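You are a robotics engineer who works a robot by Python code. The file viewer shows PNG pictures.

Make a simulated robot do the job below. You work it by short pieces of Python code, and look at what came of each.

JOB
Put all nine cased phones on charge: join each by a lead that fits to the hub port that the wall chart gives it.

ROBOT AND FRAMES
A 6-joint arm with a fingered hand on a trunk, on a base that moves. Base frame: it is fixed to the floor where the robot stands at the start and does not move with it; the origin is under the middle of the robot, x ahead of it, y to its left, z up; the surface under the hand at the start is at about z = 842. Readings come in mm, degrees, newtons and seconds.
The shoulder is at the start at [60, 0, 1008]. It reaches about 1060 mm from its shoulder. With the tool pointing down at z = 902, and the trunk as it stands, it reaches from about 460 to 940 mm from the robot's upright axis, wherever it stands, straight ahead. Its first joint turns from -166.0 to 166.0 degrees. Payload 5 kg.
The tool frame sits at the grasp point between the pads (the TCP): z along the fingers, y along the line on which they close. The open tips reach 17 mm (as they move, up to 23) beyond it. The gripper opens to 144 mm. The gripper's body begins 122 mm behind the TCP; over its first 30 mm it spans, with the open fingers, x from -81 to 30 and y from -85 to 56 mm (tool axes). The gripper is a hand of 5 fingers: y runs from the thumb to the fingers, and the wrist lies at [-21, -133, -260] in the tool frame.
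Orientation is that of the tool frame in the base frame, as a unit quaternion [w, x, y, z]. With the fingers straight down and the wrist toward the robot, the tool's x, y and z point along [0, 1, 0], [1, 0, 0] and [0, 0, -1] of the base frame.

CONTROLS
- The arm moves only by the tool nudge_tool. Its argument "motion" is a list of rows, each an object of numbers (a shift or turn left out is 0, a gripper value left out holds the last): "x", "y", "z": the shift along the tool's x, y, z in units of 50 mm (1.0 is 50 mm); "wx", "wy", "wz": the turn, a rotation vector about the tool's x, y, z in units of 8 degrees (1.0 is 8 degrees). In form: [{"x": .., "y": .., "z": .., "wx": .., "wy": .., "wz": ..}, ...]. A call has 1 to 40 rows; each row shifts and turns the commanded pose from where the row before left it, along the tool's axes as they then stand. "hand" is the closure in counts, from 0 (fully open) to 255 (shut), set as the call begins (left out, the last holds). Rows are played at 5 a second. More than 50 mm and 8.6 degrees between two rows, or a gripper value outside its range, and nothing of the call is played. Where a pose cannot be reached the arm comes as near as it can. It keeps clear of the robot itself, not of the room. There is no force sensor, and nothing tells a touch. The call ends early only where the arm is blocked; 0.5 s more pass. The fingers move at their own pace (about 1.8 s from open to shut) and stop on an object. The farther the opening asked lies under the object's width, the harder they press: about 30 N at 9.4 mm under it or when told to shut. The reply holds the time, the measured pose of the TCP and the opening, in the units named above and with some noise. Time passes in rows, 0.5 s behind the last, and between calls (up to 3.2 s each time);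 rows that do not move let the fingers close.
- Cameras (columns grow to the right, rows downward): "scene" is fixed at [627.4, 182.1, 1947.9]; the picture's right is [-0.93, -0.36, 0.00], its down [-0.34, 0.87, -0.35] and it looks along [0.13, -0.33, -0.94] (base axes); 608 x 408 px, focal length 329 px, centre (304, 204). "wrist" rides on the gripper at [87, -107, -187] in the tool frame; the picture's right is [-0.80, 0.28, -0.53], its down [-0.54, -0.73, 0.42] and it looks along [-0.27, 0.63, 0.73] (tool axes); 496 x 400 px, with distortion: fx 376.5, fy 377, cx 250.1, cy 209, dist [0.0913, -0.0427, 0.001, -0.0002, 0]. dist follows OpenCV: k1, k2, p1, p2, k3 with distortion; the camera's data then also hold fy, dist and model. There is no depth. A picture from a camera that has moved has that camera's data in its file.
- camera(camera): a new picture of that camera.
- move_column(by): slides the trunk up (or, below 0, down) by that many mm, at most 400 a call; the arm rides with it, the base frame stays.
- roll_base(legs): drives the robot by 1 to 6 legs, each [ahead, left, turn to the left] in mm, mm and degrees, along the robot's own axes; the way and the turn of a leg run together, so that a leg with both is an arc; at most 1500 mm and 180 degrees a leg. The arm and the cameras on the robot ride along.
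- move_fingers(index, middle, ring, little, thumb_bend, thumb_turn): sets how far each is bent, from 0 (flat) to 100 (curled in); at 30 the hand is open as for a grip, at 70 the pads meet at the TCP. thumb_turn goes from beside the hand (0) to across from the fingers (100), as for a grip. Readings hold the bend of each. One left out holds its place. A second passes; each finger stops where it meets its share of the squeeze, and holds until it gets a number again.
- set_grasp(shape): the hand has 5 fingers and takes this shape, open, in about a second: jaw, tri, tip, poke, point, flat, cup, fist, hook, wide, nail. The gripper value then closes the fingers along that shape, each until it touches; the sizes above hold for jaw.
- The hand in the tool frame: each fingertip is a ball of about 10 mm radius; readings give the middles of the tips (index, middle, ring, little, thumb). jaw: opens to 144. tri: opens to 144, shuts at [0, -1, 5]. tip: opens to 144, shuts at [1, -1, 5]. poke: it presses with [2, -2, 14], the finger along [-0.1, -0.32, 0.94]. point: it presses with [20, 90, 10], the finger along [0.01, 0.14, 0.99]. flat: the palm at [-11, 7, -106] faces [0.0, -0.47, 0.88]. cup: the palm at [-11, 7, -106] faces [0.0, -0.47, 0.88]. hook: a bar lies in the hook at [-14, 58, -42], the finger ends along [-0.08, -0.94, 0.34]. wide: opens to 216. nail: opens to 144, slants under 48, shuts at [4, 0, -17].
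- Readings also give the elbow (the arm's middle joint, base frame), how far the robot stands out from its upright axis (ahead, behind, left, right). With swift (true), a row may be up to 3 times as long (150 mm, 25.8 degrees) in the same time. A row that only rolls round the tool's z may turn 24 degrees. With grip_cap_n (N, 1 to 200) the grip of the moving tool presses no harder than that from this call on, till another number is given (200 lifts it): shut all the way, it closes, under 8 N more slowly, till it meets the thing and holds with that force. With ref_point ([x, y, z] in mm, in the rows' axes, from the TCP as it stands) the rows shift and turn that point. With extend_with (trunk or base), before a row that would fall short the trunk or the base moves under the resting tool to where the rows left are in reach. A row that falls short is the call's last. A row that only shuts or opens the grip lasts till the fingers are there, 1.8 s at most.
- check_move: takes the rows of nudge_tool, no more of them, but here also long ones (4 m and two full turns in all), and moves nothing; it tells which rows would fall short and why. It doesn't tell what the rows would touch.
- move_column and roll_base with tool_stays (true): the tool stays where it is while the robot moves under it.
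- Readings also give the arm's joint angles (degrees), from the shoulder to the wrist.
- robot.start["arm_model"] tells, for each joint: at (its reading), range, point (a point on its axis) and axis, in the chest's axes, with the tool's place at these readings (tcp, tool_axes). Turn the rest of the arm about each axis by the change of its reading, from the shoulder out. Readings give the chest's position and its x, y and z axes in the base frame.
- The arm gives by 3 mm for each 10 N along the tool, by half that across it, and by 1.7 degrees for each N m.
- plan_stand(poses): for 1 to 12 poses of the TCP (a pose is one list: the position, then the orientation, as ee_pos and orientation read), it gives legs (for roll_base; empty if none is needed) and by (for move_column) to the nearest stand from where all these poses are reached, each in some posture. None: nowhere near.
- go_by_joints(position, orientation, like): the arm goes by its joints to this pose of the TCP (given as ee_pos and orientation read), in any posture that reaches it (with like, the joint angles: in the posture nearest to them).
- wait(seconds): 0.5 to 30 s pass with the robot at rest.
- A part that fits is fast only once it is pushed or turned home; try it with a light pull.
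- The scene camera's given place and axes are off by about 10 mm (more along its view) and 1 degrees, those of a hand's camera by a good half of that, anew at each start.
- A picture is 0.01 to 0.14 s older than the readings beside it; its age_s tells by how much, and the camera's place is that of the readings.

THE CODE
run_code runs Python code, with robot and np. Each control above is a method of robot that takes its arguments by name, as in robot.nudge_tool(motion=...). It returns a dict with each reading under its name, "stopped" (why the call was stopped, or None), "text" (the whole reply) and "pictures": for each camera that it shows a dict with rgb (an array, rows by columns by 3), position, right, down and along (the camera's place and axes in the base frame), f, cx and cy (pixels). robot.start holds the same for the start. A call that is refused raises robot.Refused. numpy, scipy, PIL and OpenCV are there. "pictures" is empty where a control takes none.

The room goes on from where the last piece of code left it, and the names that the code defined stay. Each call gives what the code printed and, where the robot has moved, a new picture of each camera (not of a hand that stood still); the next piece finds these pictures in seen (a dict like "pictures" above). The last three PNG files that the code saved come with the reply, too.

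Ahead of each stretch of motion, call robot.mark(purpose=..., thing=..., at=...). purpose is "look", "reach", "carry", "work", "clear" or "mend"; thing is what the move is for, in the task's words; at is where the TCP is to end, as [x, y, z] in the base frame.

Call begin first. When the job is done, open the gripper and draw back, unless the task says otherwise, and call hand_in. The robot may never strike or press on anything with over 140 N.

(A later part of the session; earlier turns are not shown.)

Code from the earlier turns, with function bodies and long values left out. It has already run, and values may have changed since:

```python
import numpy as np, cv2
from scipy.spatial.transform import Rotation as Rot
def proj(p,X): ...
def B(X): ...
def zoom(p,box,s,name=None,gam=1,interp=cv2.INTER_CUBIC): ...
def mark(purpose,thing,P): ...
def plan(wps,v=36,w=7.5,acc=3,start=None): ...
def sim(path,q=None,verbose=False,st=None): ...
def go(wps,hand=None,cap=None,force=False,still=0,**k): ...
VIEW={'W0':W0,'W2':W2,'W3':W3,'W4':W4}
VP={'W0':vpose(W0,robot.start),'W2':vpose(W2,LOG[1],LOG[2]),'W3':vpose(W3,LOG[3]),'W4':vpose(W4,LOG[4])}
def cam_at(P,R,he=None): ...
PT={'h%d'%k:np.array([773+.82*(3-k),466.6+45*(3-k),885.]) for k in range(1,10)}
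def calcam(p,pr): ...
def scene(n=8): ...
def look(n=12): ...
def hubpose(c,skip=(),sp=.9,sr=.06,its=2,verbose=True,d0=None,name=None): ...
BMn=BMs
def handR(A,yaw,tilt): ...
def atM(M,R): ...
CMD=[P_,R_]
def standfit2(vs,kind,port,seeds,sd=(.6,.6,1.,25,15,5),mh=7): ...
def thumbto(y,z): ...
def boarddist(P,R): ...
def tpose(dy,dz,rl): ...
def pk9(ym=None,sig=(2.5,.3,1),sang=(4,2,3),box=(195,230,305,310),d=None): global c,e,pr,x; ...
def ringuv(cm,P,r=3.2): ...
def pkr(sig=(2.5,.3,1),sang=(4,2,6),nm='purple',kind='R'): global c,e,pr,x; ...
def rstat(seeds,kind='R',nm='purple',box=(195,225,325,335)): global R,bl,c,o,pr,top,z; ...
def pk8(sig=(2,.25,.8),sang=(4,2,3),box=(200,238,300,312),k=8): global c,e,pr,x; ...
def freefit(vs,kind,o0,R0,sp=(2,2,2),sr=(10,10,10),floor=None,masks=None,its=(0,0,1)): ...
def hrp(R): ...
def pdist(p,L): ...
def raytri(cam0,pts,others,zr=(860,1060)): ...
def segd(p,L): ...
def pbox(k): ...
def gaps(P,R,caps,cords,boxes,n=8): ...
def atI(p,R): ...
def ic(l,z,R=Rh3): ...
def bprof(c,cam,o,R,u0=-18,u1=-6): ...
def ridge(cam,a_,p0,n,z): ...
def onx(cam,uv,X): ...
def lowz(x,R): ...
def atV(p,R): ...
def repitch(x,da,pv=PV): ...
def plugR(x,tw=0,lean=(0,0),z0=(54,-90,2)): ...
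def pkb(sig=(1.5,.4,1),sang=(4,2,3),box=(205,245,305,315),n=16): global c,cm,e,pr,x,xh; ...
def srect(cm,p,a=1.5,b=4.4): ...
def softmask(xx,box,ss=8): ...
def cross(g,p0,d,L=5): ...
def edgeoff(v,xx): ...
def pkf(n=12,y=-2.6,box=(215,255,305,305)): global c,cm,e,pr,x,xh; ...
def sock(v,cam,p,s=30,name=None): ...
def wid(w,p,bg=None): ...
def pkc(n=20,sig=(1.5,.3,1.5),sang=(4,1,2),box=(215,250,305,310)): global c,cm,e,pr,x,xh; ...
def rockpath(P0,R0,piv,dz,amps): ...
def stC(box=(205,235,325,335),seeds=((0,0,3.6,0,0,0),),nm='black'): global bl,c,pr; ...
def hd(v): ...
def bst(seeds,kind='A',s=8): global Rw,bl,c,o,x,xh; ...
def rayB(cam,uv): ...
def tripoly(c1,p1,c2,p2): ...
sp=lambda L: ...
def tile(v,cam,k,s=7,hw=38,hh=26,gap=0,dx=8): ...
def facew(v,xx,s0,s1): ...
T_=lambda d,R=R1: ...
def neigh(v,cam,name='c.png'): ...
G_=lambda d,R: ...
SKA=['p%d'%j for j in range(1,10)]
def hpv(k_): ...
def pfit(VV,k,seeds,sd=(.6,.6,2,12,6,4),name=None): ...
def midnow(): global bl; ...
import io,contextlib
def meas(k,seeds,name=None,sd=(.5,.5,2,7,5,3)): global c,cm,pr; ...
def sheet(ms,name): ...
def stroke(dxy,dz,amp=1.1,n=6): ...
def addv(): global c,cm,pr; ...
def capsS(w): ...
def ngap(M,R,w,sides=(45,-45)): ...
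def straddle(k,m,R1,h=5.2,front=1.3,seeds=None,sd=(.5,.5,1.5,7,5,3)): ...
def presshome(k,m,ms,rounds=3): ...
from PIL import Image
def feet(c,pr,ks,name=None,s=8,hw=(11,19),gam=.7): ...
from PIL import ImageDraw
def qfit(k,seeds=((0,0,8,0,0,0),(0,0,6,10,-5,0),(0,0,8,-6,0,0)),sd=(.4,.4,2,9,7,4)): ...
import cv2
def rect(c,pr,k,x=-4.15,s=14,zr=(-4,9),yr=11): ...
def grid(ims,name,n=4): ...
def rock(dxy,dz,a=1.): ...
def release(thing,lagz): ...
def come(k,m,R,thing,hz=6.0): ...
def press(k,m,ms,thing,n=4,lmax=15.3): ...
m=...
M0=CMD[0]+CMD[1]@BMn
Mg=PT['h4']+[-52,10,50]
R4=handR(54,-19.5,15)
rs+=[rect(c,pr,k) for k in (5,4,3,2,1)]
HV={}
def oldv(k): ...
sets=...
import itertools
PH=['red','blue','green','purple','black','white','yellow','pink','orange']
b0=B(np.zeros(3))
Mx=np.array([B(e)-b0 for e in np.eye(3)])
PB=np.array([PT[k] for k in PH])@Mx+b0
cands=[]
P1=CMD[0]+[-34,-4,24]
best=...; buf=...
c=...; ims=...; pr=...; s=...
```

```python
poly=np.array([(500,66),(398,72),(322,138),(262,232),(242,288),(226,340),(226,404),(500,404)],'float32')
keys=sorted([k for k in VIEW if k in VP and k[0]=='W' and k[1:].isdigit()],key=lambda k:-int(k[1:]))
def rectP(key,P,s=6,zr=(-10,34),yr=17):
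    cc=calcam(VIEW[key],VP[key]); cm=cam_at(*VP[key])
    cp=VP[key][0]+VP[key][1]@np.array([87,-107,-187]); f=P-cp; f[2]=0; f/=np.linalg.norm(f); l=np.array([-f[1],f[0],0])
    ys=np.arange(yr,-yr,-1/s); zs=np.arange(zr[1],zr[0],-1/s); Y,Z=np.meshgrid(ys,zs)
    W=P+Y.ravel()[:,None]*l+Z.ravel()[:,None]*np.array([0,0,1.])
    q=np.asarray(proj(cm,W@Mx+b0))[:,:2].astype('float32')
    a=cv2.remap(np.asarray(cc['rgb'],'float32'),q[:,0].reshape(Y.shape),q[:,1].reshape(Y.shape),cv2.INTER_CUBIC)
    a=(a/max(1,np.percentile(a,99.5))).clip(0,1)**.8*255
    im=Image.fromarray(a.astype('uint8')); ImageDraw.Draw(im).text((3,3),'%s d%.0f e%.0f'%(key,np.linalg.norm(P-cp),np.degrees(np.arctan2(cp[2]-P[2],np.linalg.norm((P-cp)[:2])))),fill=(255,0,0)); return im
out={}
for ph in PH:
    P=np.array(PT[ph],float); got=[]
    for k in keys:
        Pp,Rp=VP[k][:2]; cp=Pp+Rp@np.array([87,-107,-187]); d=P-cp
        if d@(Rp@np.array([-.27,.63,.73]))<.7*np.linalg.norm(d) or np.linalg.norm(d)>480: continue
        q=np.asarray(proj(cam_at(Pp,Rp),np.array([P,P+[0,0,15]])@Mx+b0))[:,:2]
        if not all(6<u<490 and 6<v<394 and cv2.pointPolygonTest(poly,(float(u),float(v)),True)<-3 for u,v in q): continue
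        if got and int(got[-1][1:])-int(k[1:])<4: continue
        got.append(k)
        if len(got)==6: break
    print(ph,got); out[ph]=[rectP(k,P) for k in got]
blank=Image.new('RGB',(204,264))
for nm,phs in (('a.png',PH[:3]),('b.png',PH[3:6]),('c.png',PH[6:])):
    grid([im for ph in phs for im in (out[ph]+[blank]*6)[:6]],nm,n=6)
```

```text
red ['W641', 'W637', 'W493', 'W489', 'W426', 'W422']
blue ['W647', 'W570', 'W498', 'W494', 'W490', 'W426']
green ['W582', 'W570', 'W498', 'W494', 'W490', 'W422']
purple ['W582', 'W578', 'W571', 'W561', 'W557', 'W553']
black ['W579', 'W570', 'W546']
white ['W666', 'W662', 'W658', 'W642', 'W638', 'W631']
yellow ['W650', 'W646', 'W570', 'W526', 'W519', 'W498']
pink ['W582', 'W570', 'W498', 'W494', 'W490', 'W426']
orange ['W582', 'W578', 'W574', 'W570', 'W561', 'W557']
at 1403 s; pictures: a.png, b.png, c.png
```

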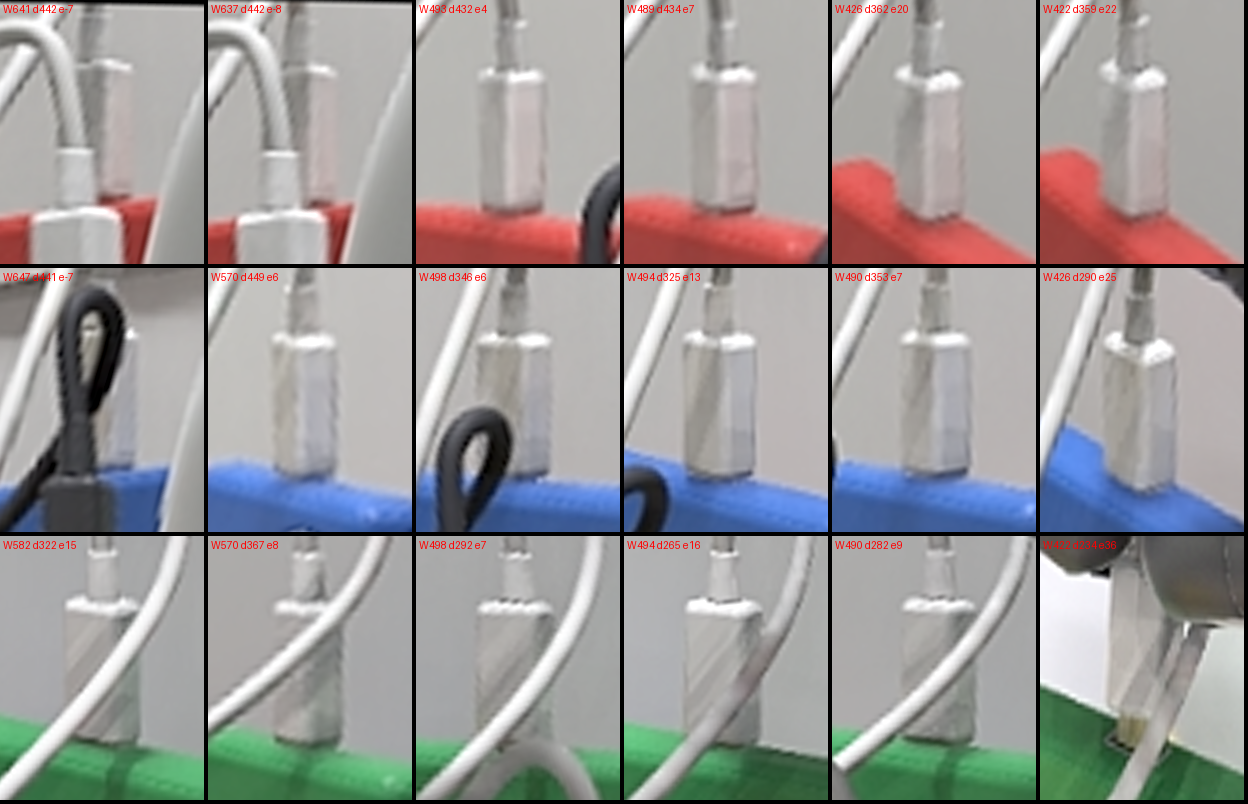

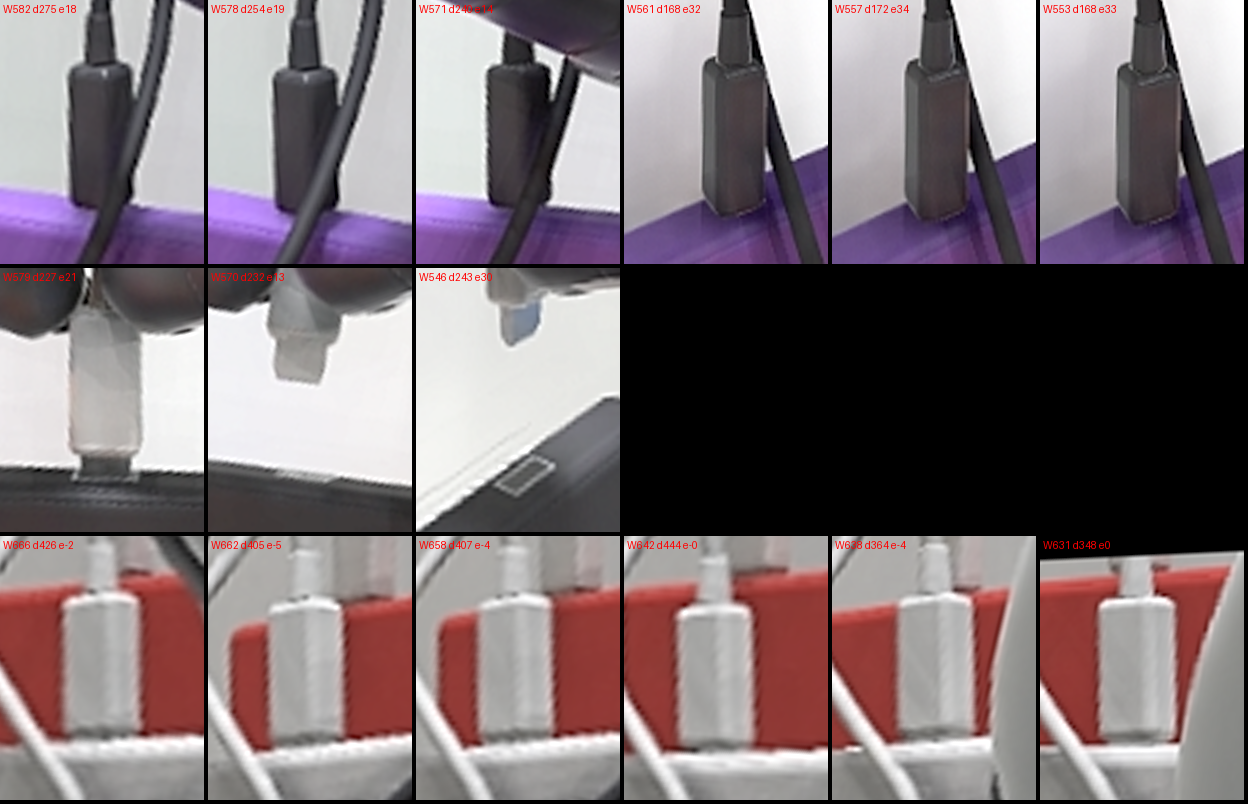

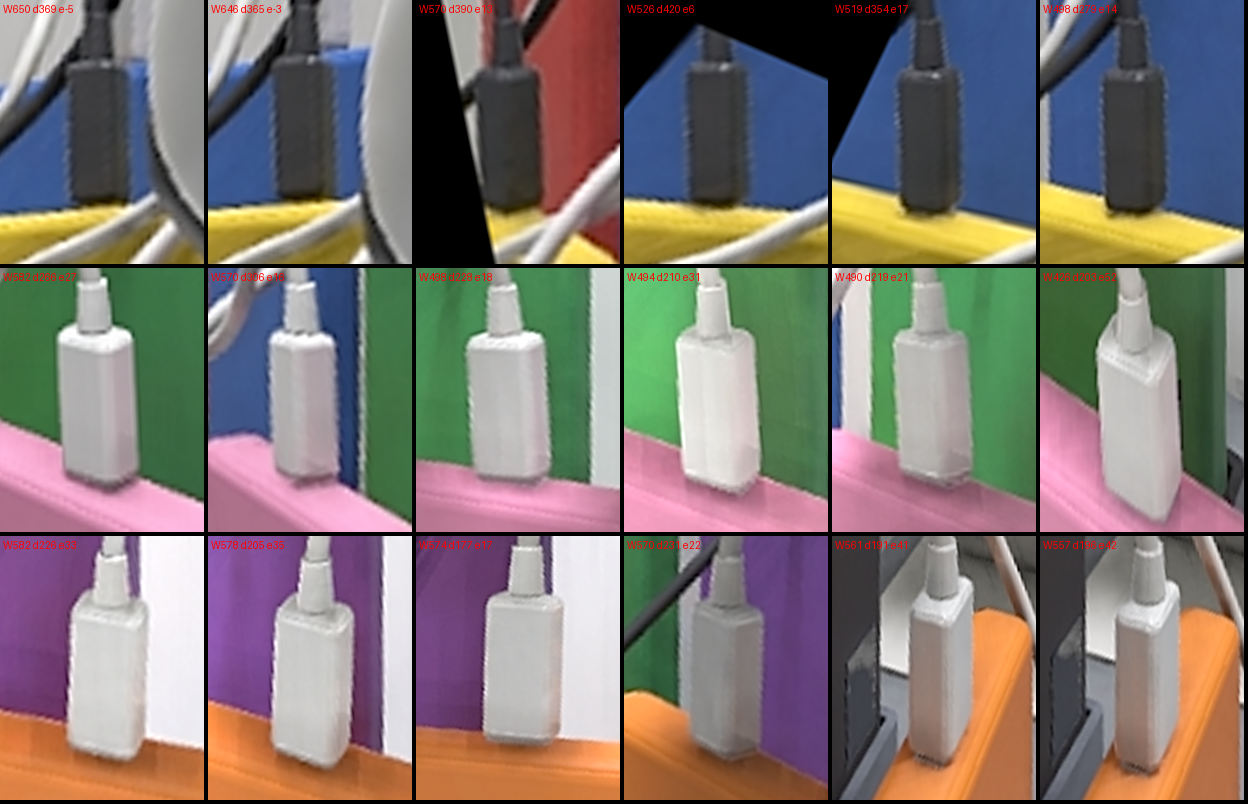

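```python
wt=np.array([1,1,4,3,3,1,1,3,3]); cands=[]
for A,yaw,tilt,X,Y,Z in itertools.product((18,26,34,42),(-58,-50,-42,-34,-26),(0,8,15),(660,690),(220,260,300,340,380),(1030,1060,1090)):
    R=handR(A,yaw,tilt); P=np.array([X,Y,Z],float)
    q=np.asarray(proj(cam_at(P,R),PB))[:,:2]
    vis=(q[:,0]>40)&(q[:,0]<np.where(q[:,1]>340,200,240))&(q[:,1]>14)&(q[:,1]<386)
    cp=P+R@np.array([87,-107,-187]); ang=np.degrees(np.arctan2(cp[2]-1015,875-cp[0]))
    rot=np.degrees(Rot.from_matrix(R@CMD[1].T).magnitude())
    cands.append(((wt*vis).sum()*5-abs(ang-7)*.6-rot*.1-np.linalg.norm(P-CMD[0])*.01,vis.sum(),A,yaw,tilt,X,Y,Z,ang,(wt*vis).sum()))
cands.sort(reverse=True); best=None
for cd in cands[:250]:
    _,n,A,yaw,tilt,X,Y,Z,ang,wv=cd; R=handR(A,yaw,tilt); P=np.array([X,Y,Z],float)
    if wv<16: continue
    buf=io.StringIO()
    with contextlib.redirect_stdout(buf): ok,q=sim(plan([(P,R)],v=22,w=5))
    if ok: best=(P,R); print(np.round(cd,1),buf.getvalue()); break
if best is None: print('none',np.round(cands[0],1),buf.getvalue())
else:
    mark('look','the plugs in the phones',best[0])
    go([best],v=22,w=5,still=2)
    c=look(24); pr=c['pr']; key=c['key']
    print(dict(zip(PH,np.asarray(proj(cam_at(*pr),PB))[:,:2].round(0).tolist())))
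    grid([rectP(key,np.array(PT[ph],float),s=8) for ph in PH],'a.png',n=5)
    Image.fromarray(np.rot90(np.asarray(c['rgb'],float)).clip(0,255).astype('uint8')).resize((1200,1488),Image.LANCZOS).save('b.png')
    s=scene(); zoom(s,(190,110,360,250),7,'c.png')
```

```text
[  95.1    9.    34.   -34.    15.   690.   260.  1060.     6.7   20. ]   sim: rows 11 err 0.0 jump 4 margin 10 q5 41..54 clear 164 ('knuckle', 'front') q [ 60.   8.   0. 136. -32. -54. -16.]

  sim: rows 11 err 0.0 jump 4 margin 10 q5 41..54 clear 164 ('knuckle', 'front') q [ 60.   8.   0. 136. -32. -54. -16.]
TCP [ 690.4  258.7 1060.5] t=1405.7 stopped=None gripper_width=140.0 bend=[32.0, 93.0, 95.0, 96.0, 30.0, 97.0] joint angles=[60.7, 7.5, 0.0, 136.4, -33.5, -53.5, -15.0]
   meas-cmd [ 0.4 -1.3  0.5] [0.34 0.18 0.18]
W669 pose-cmd [-0.2 -1.3  1. ] [0.33 0.15 0.14] fk-cmd [ 0.2 -1.1  1.5]
{'red': [237.0, 15.0], 'blue': [235.0, 90.0], 'green': [234.0, 167.0], 'purple': [232.0, 247.0], 'black': [230.0, 332.0], 'white': [199.0, 22.0], 'yellow': [197.0, 109.0], 'pink': [194.0, 198.0], 'orange': [190.0, 293.0]}
at 1406 s; pictures: scene, wrist, a.png, b.png, c.png
```

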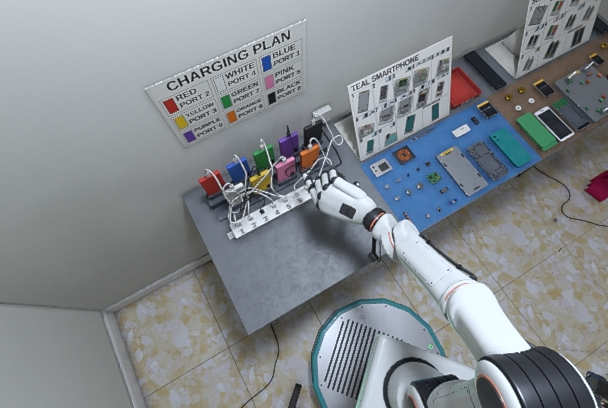

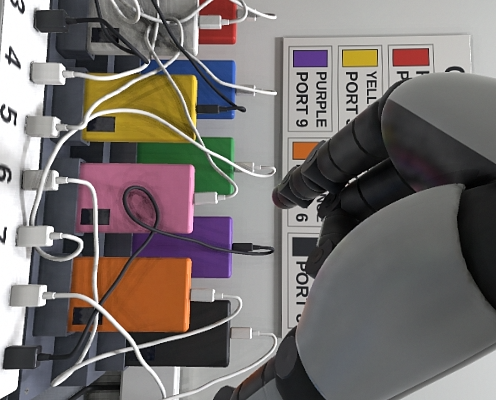

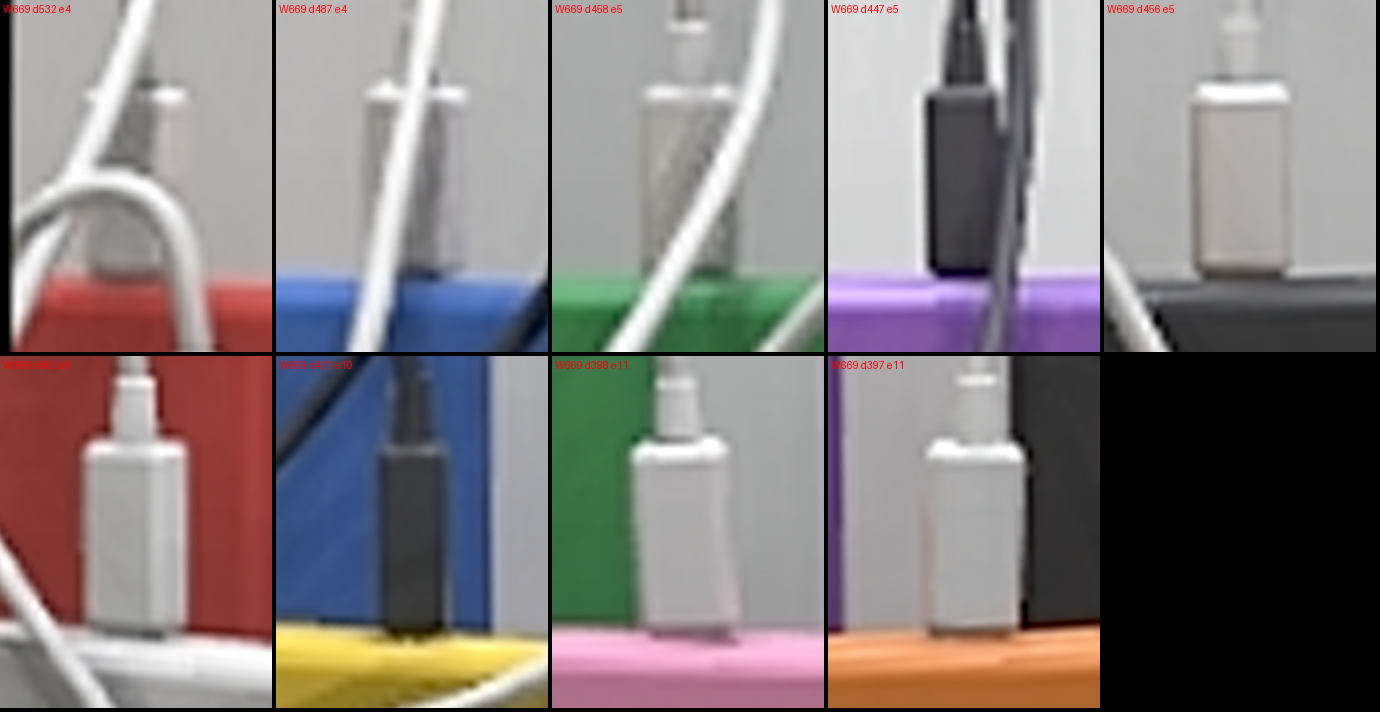

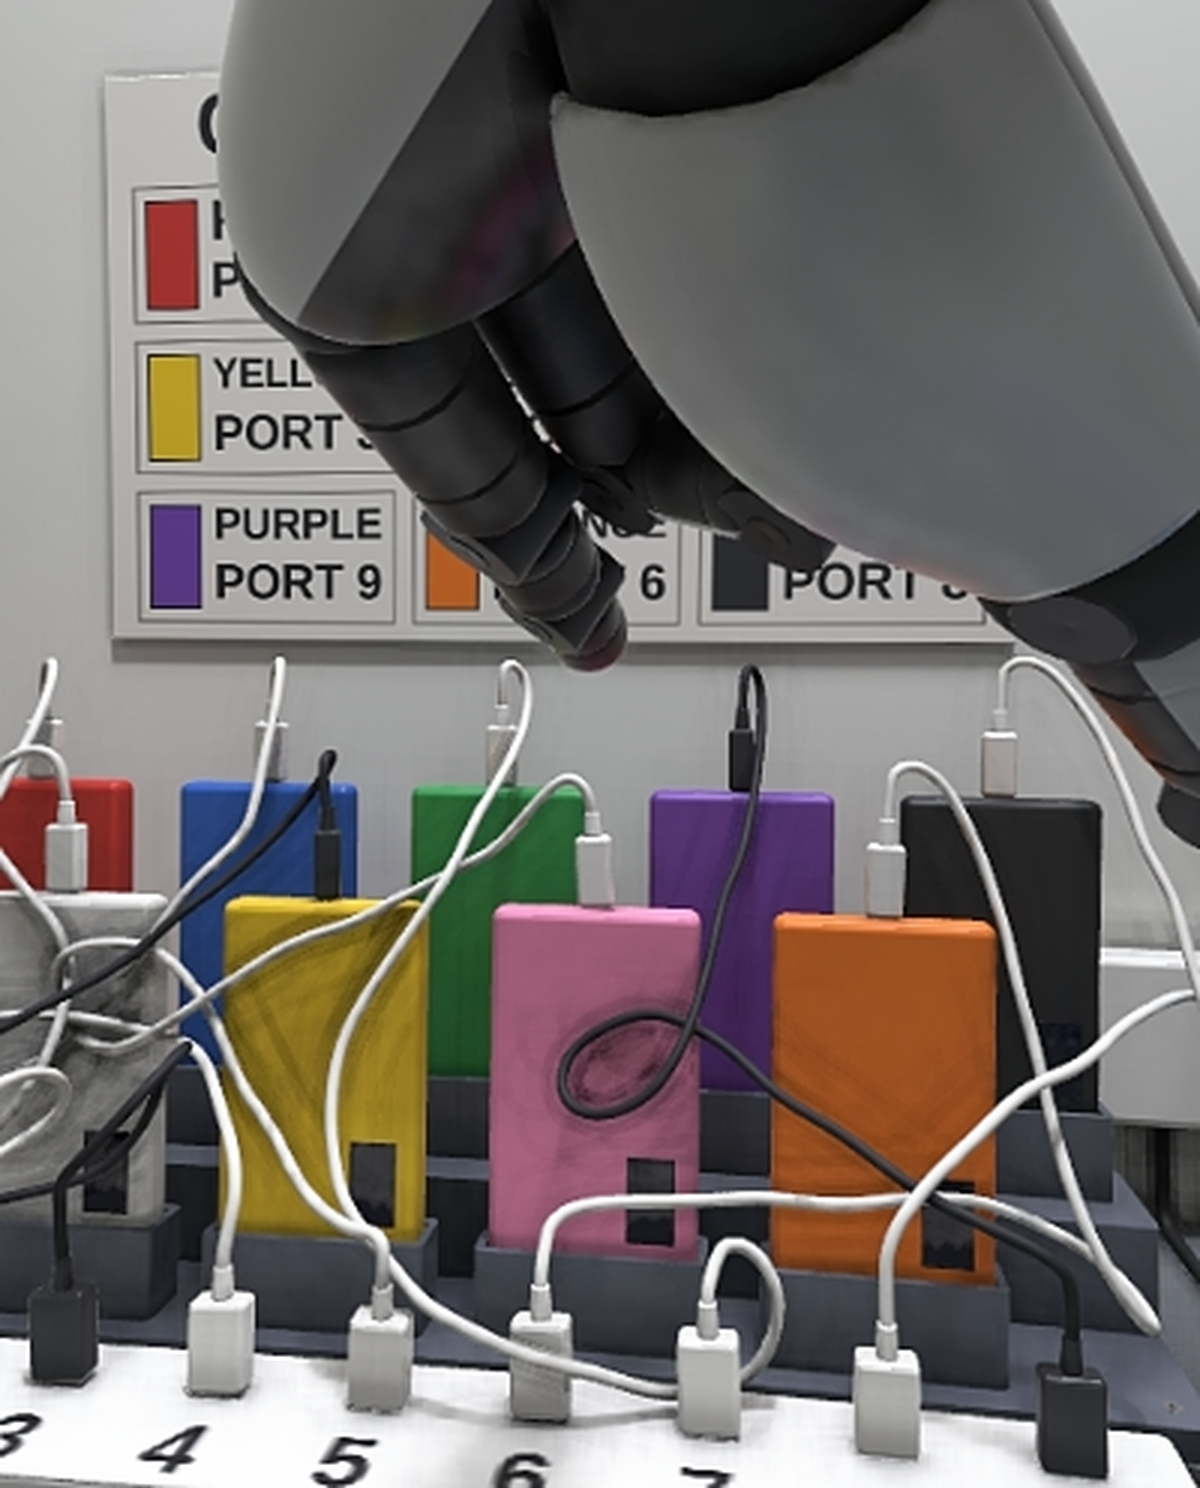

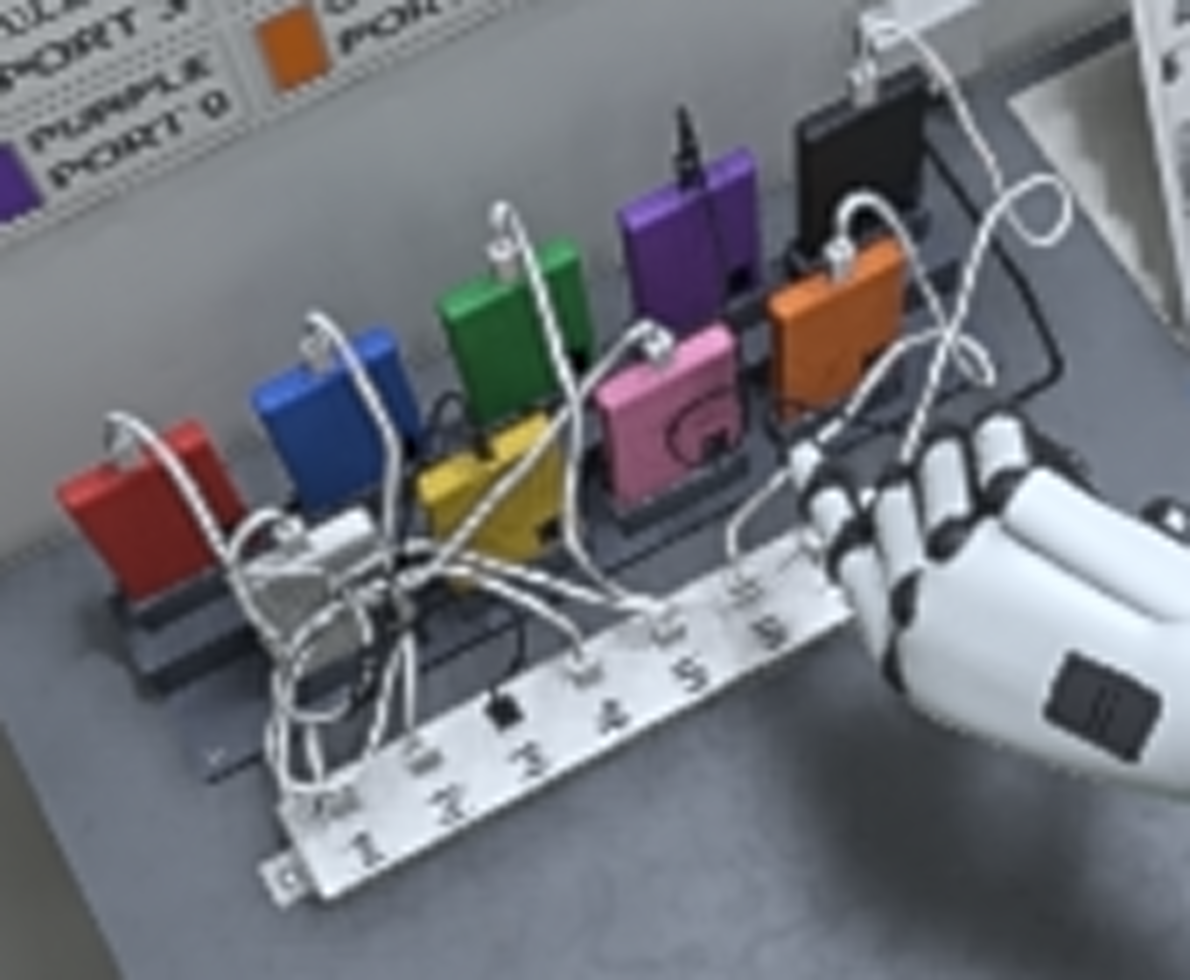

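Request:
hand_in()

```text
Handed in.
```

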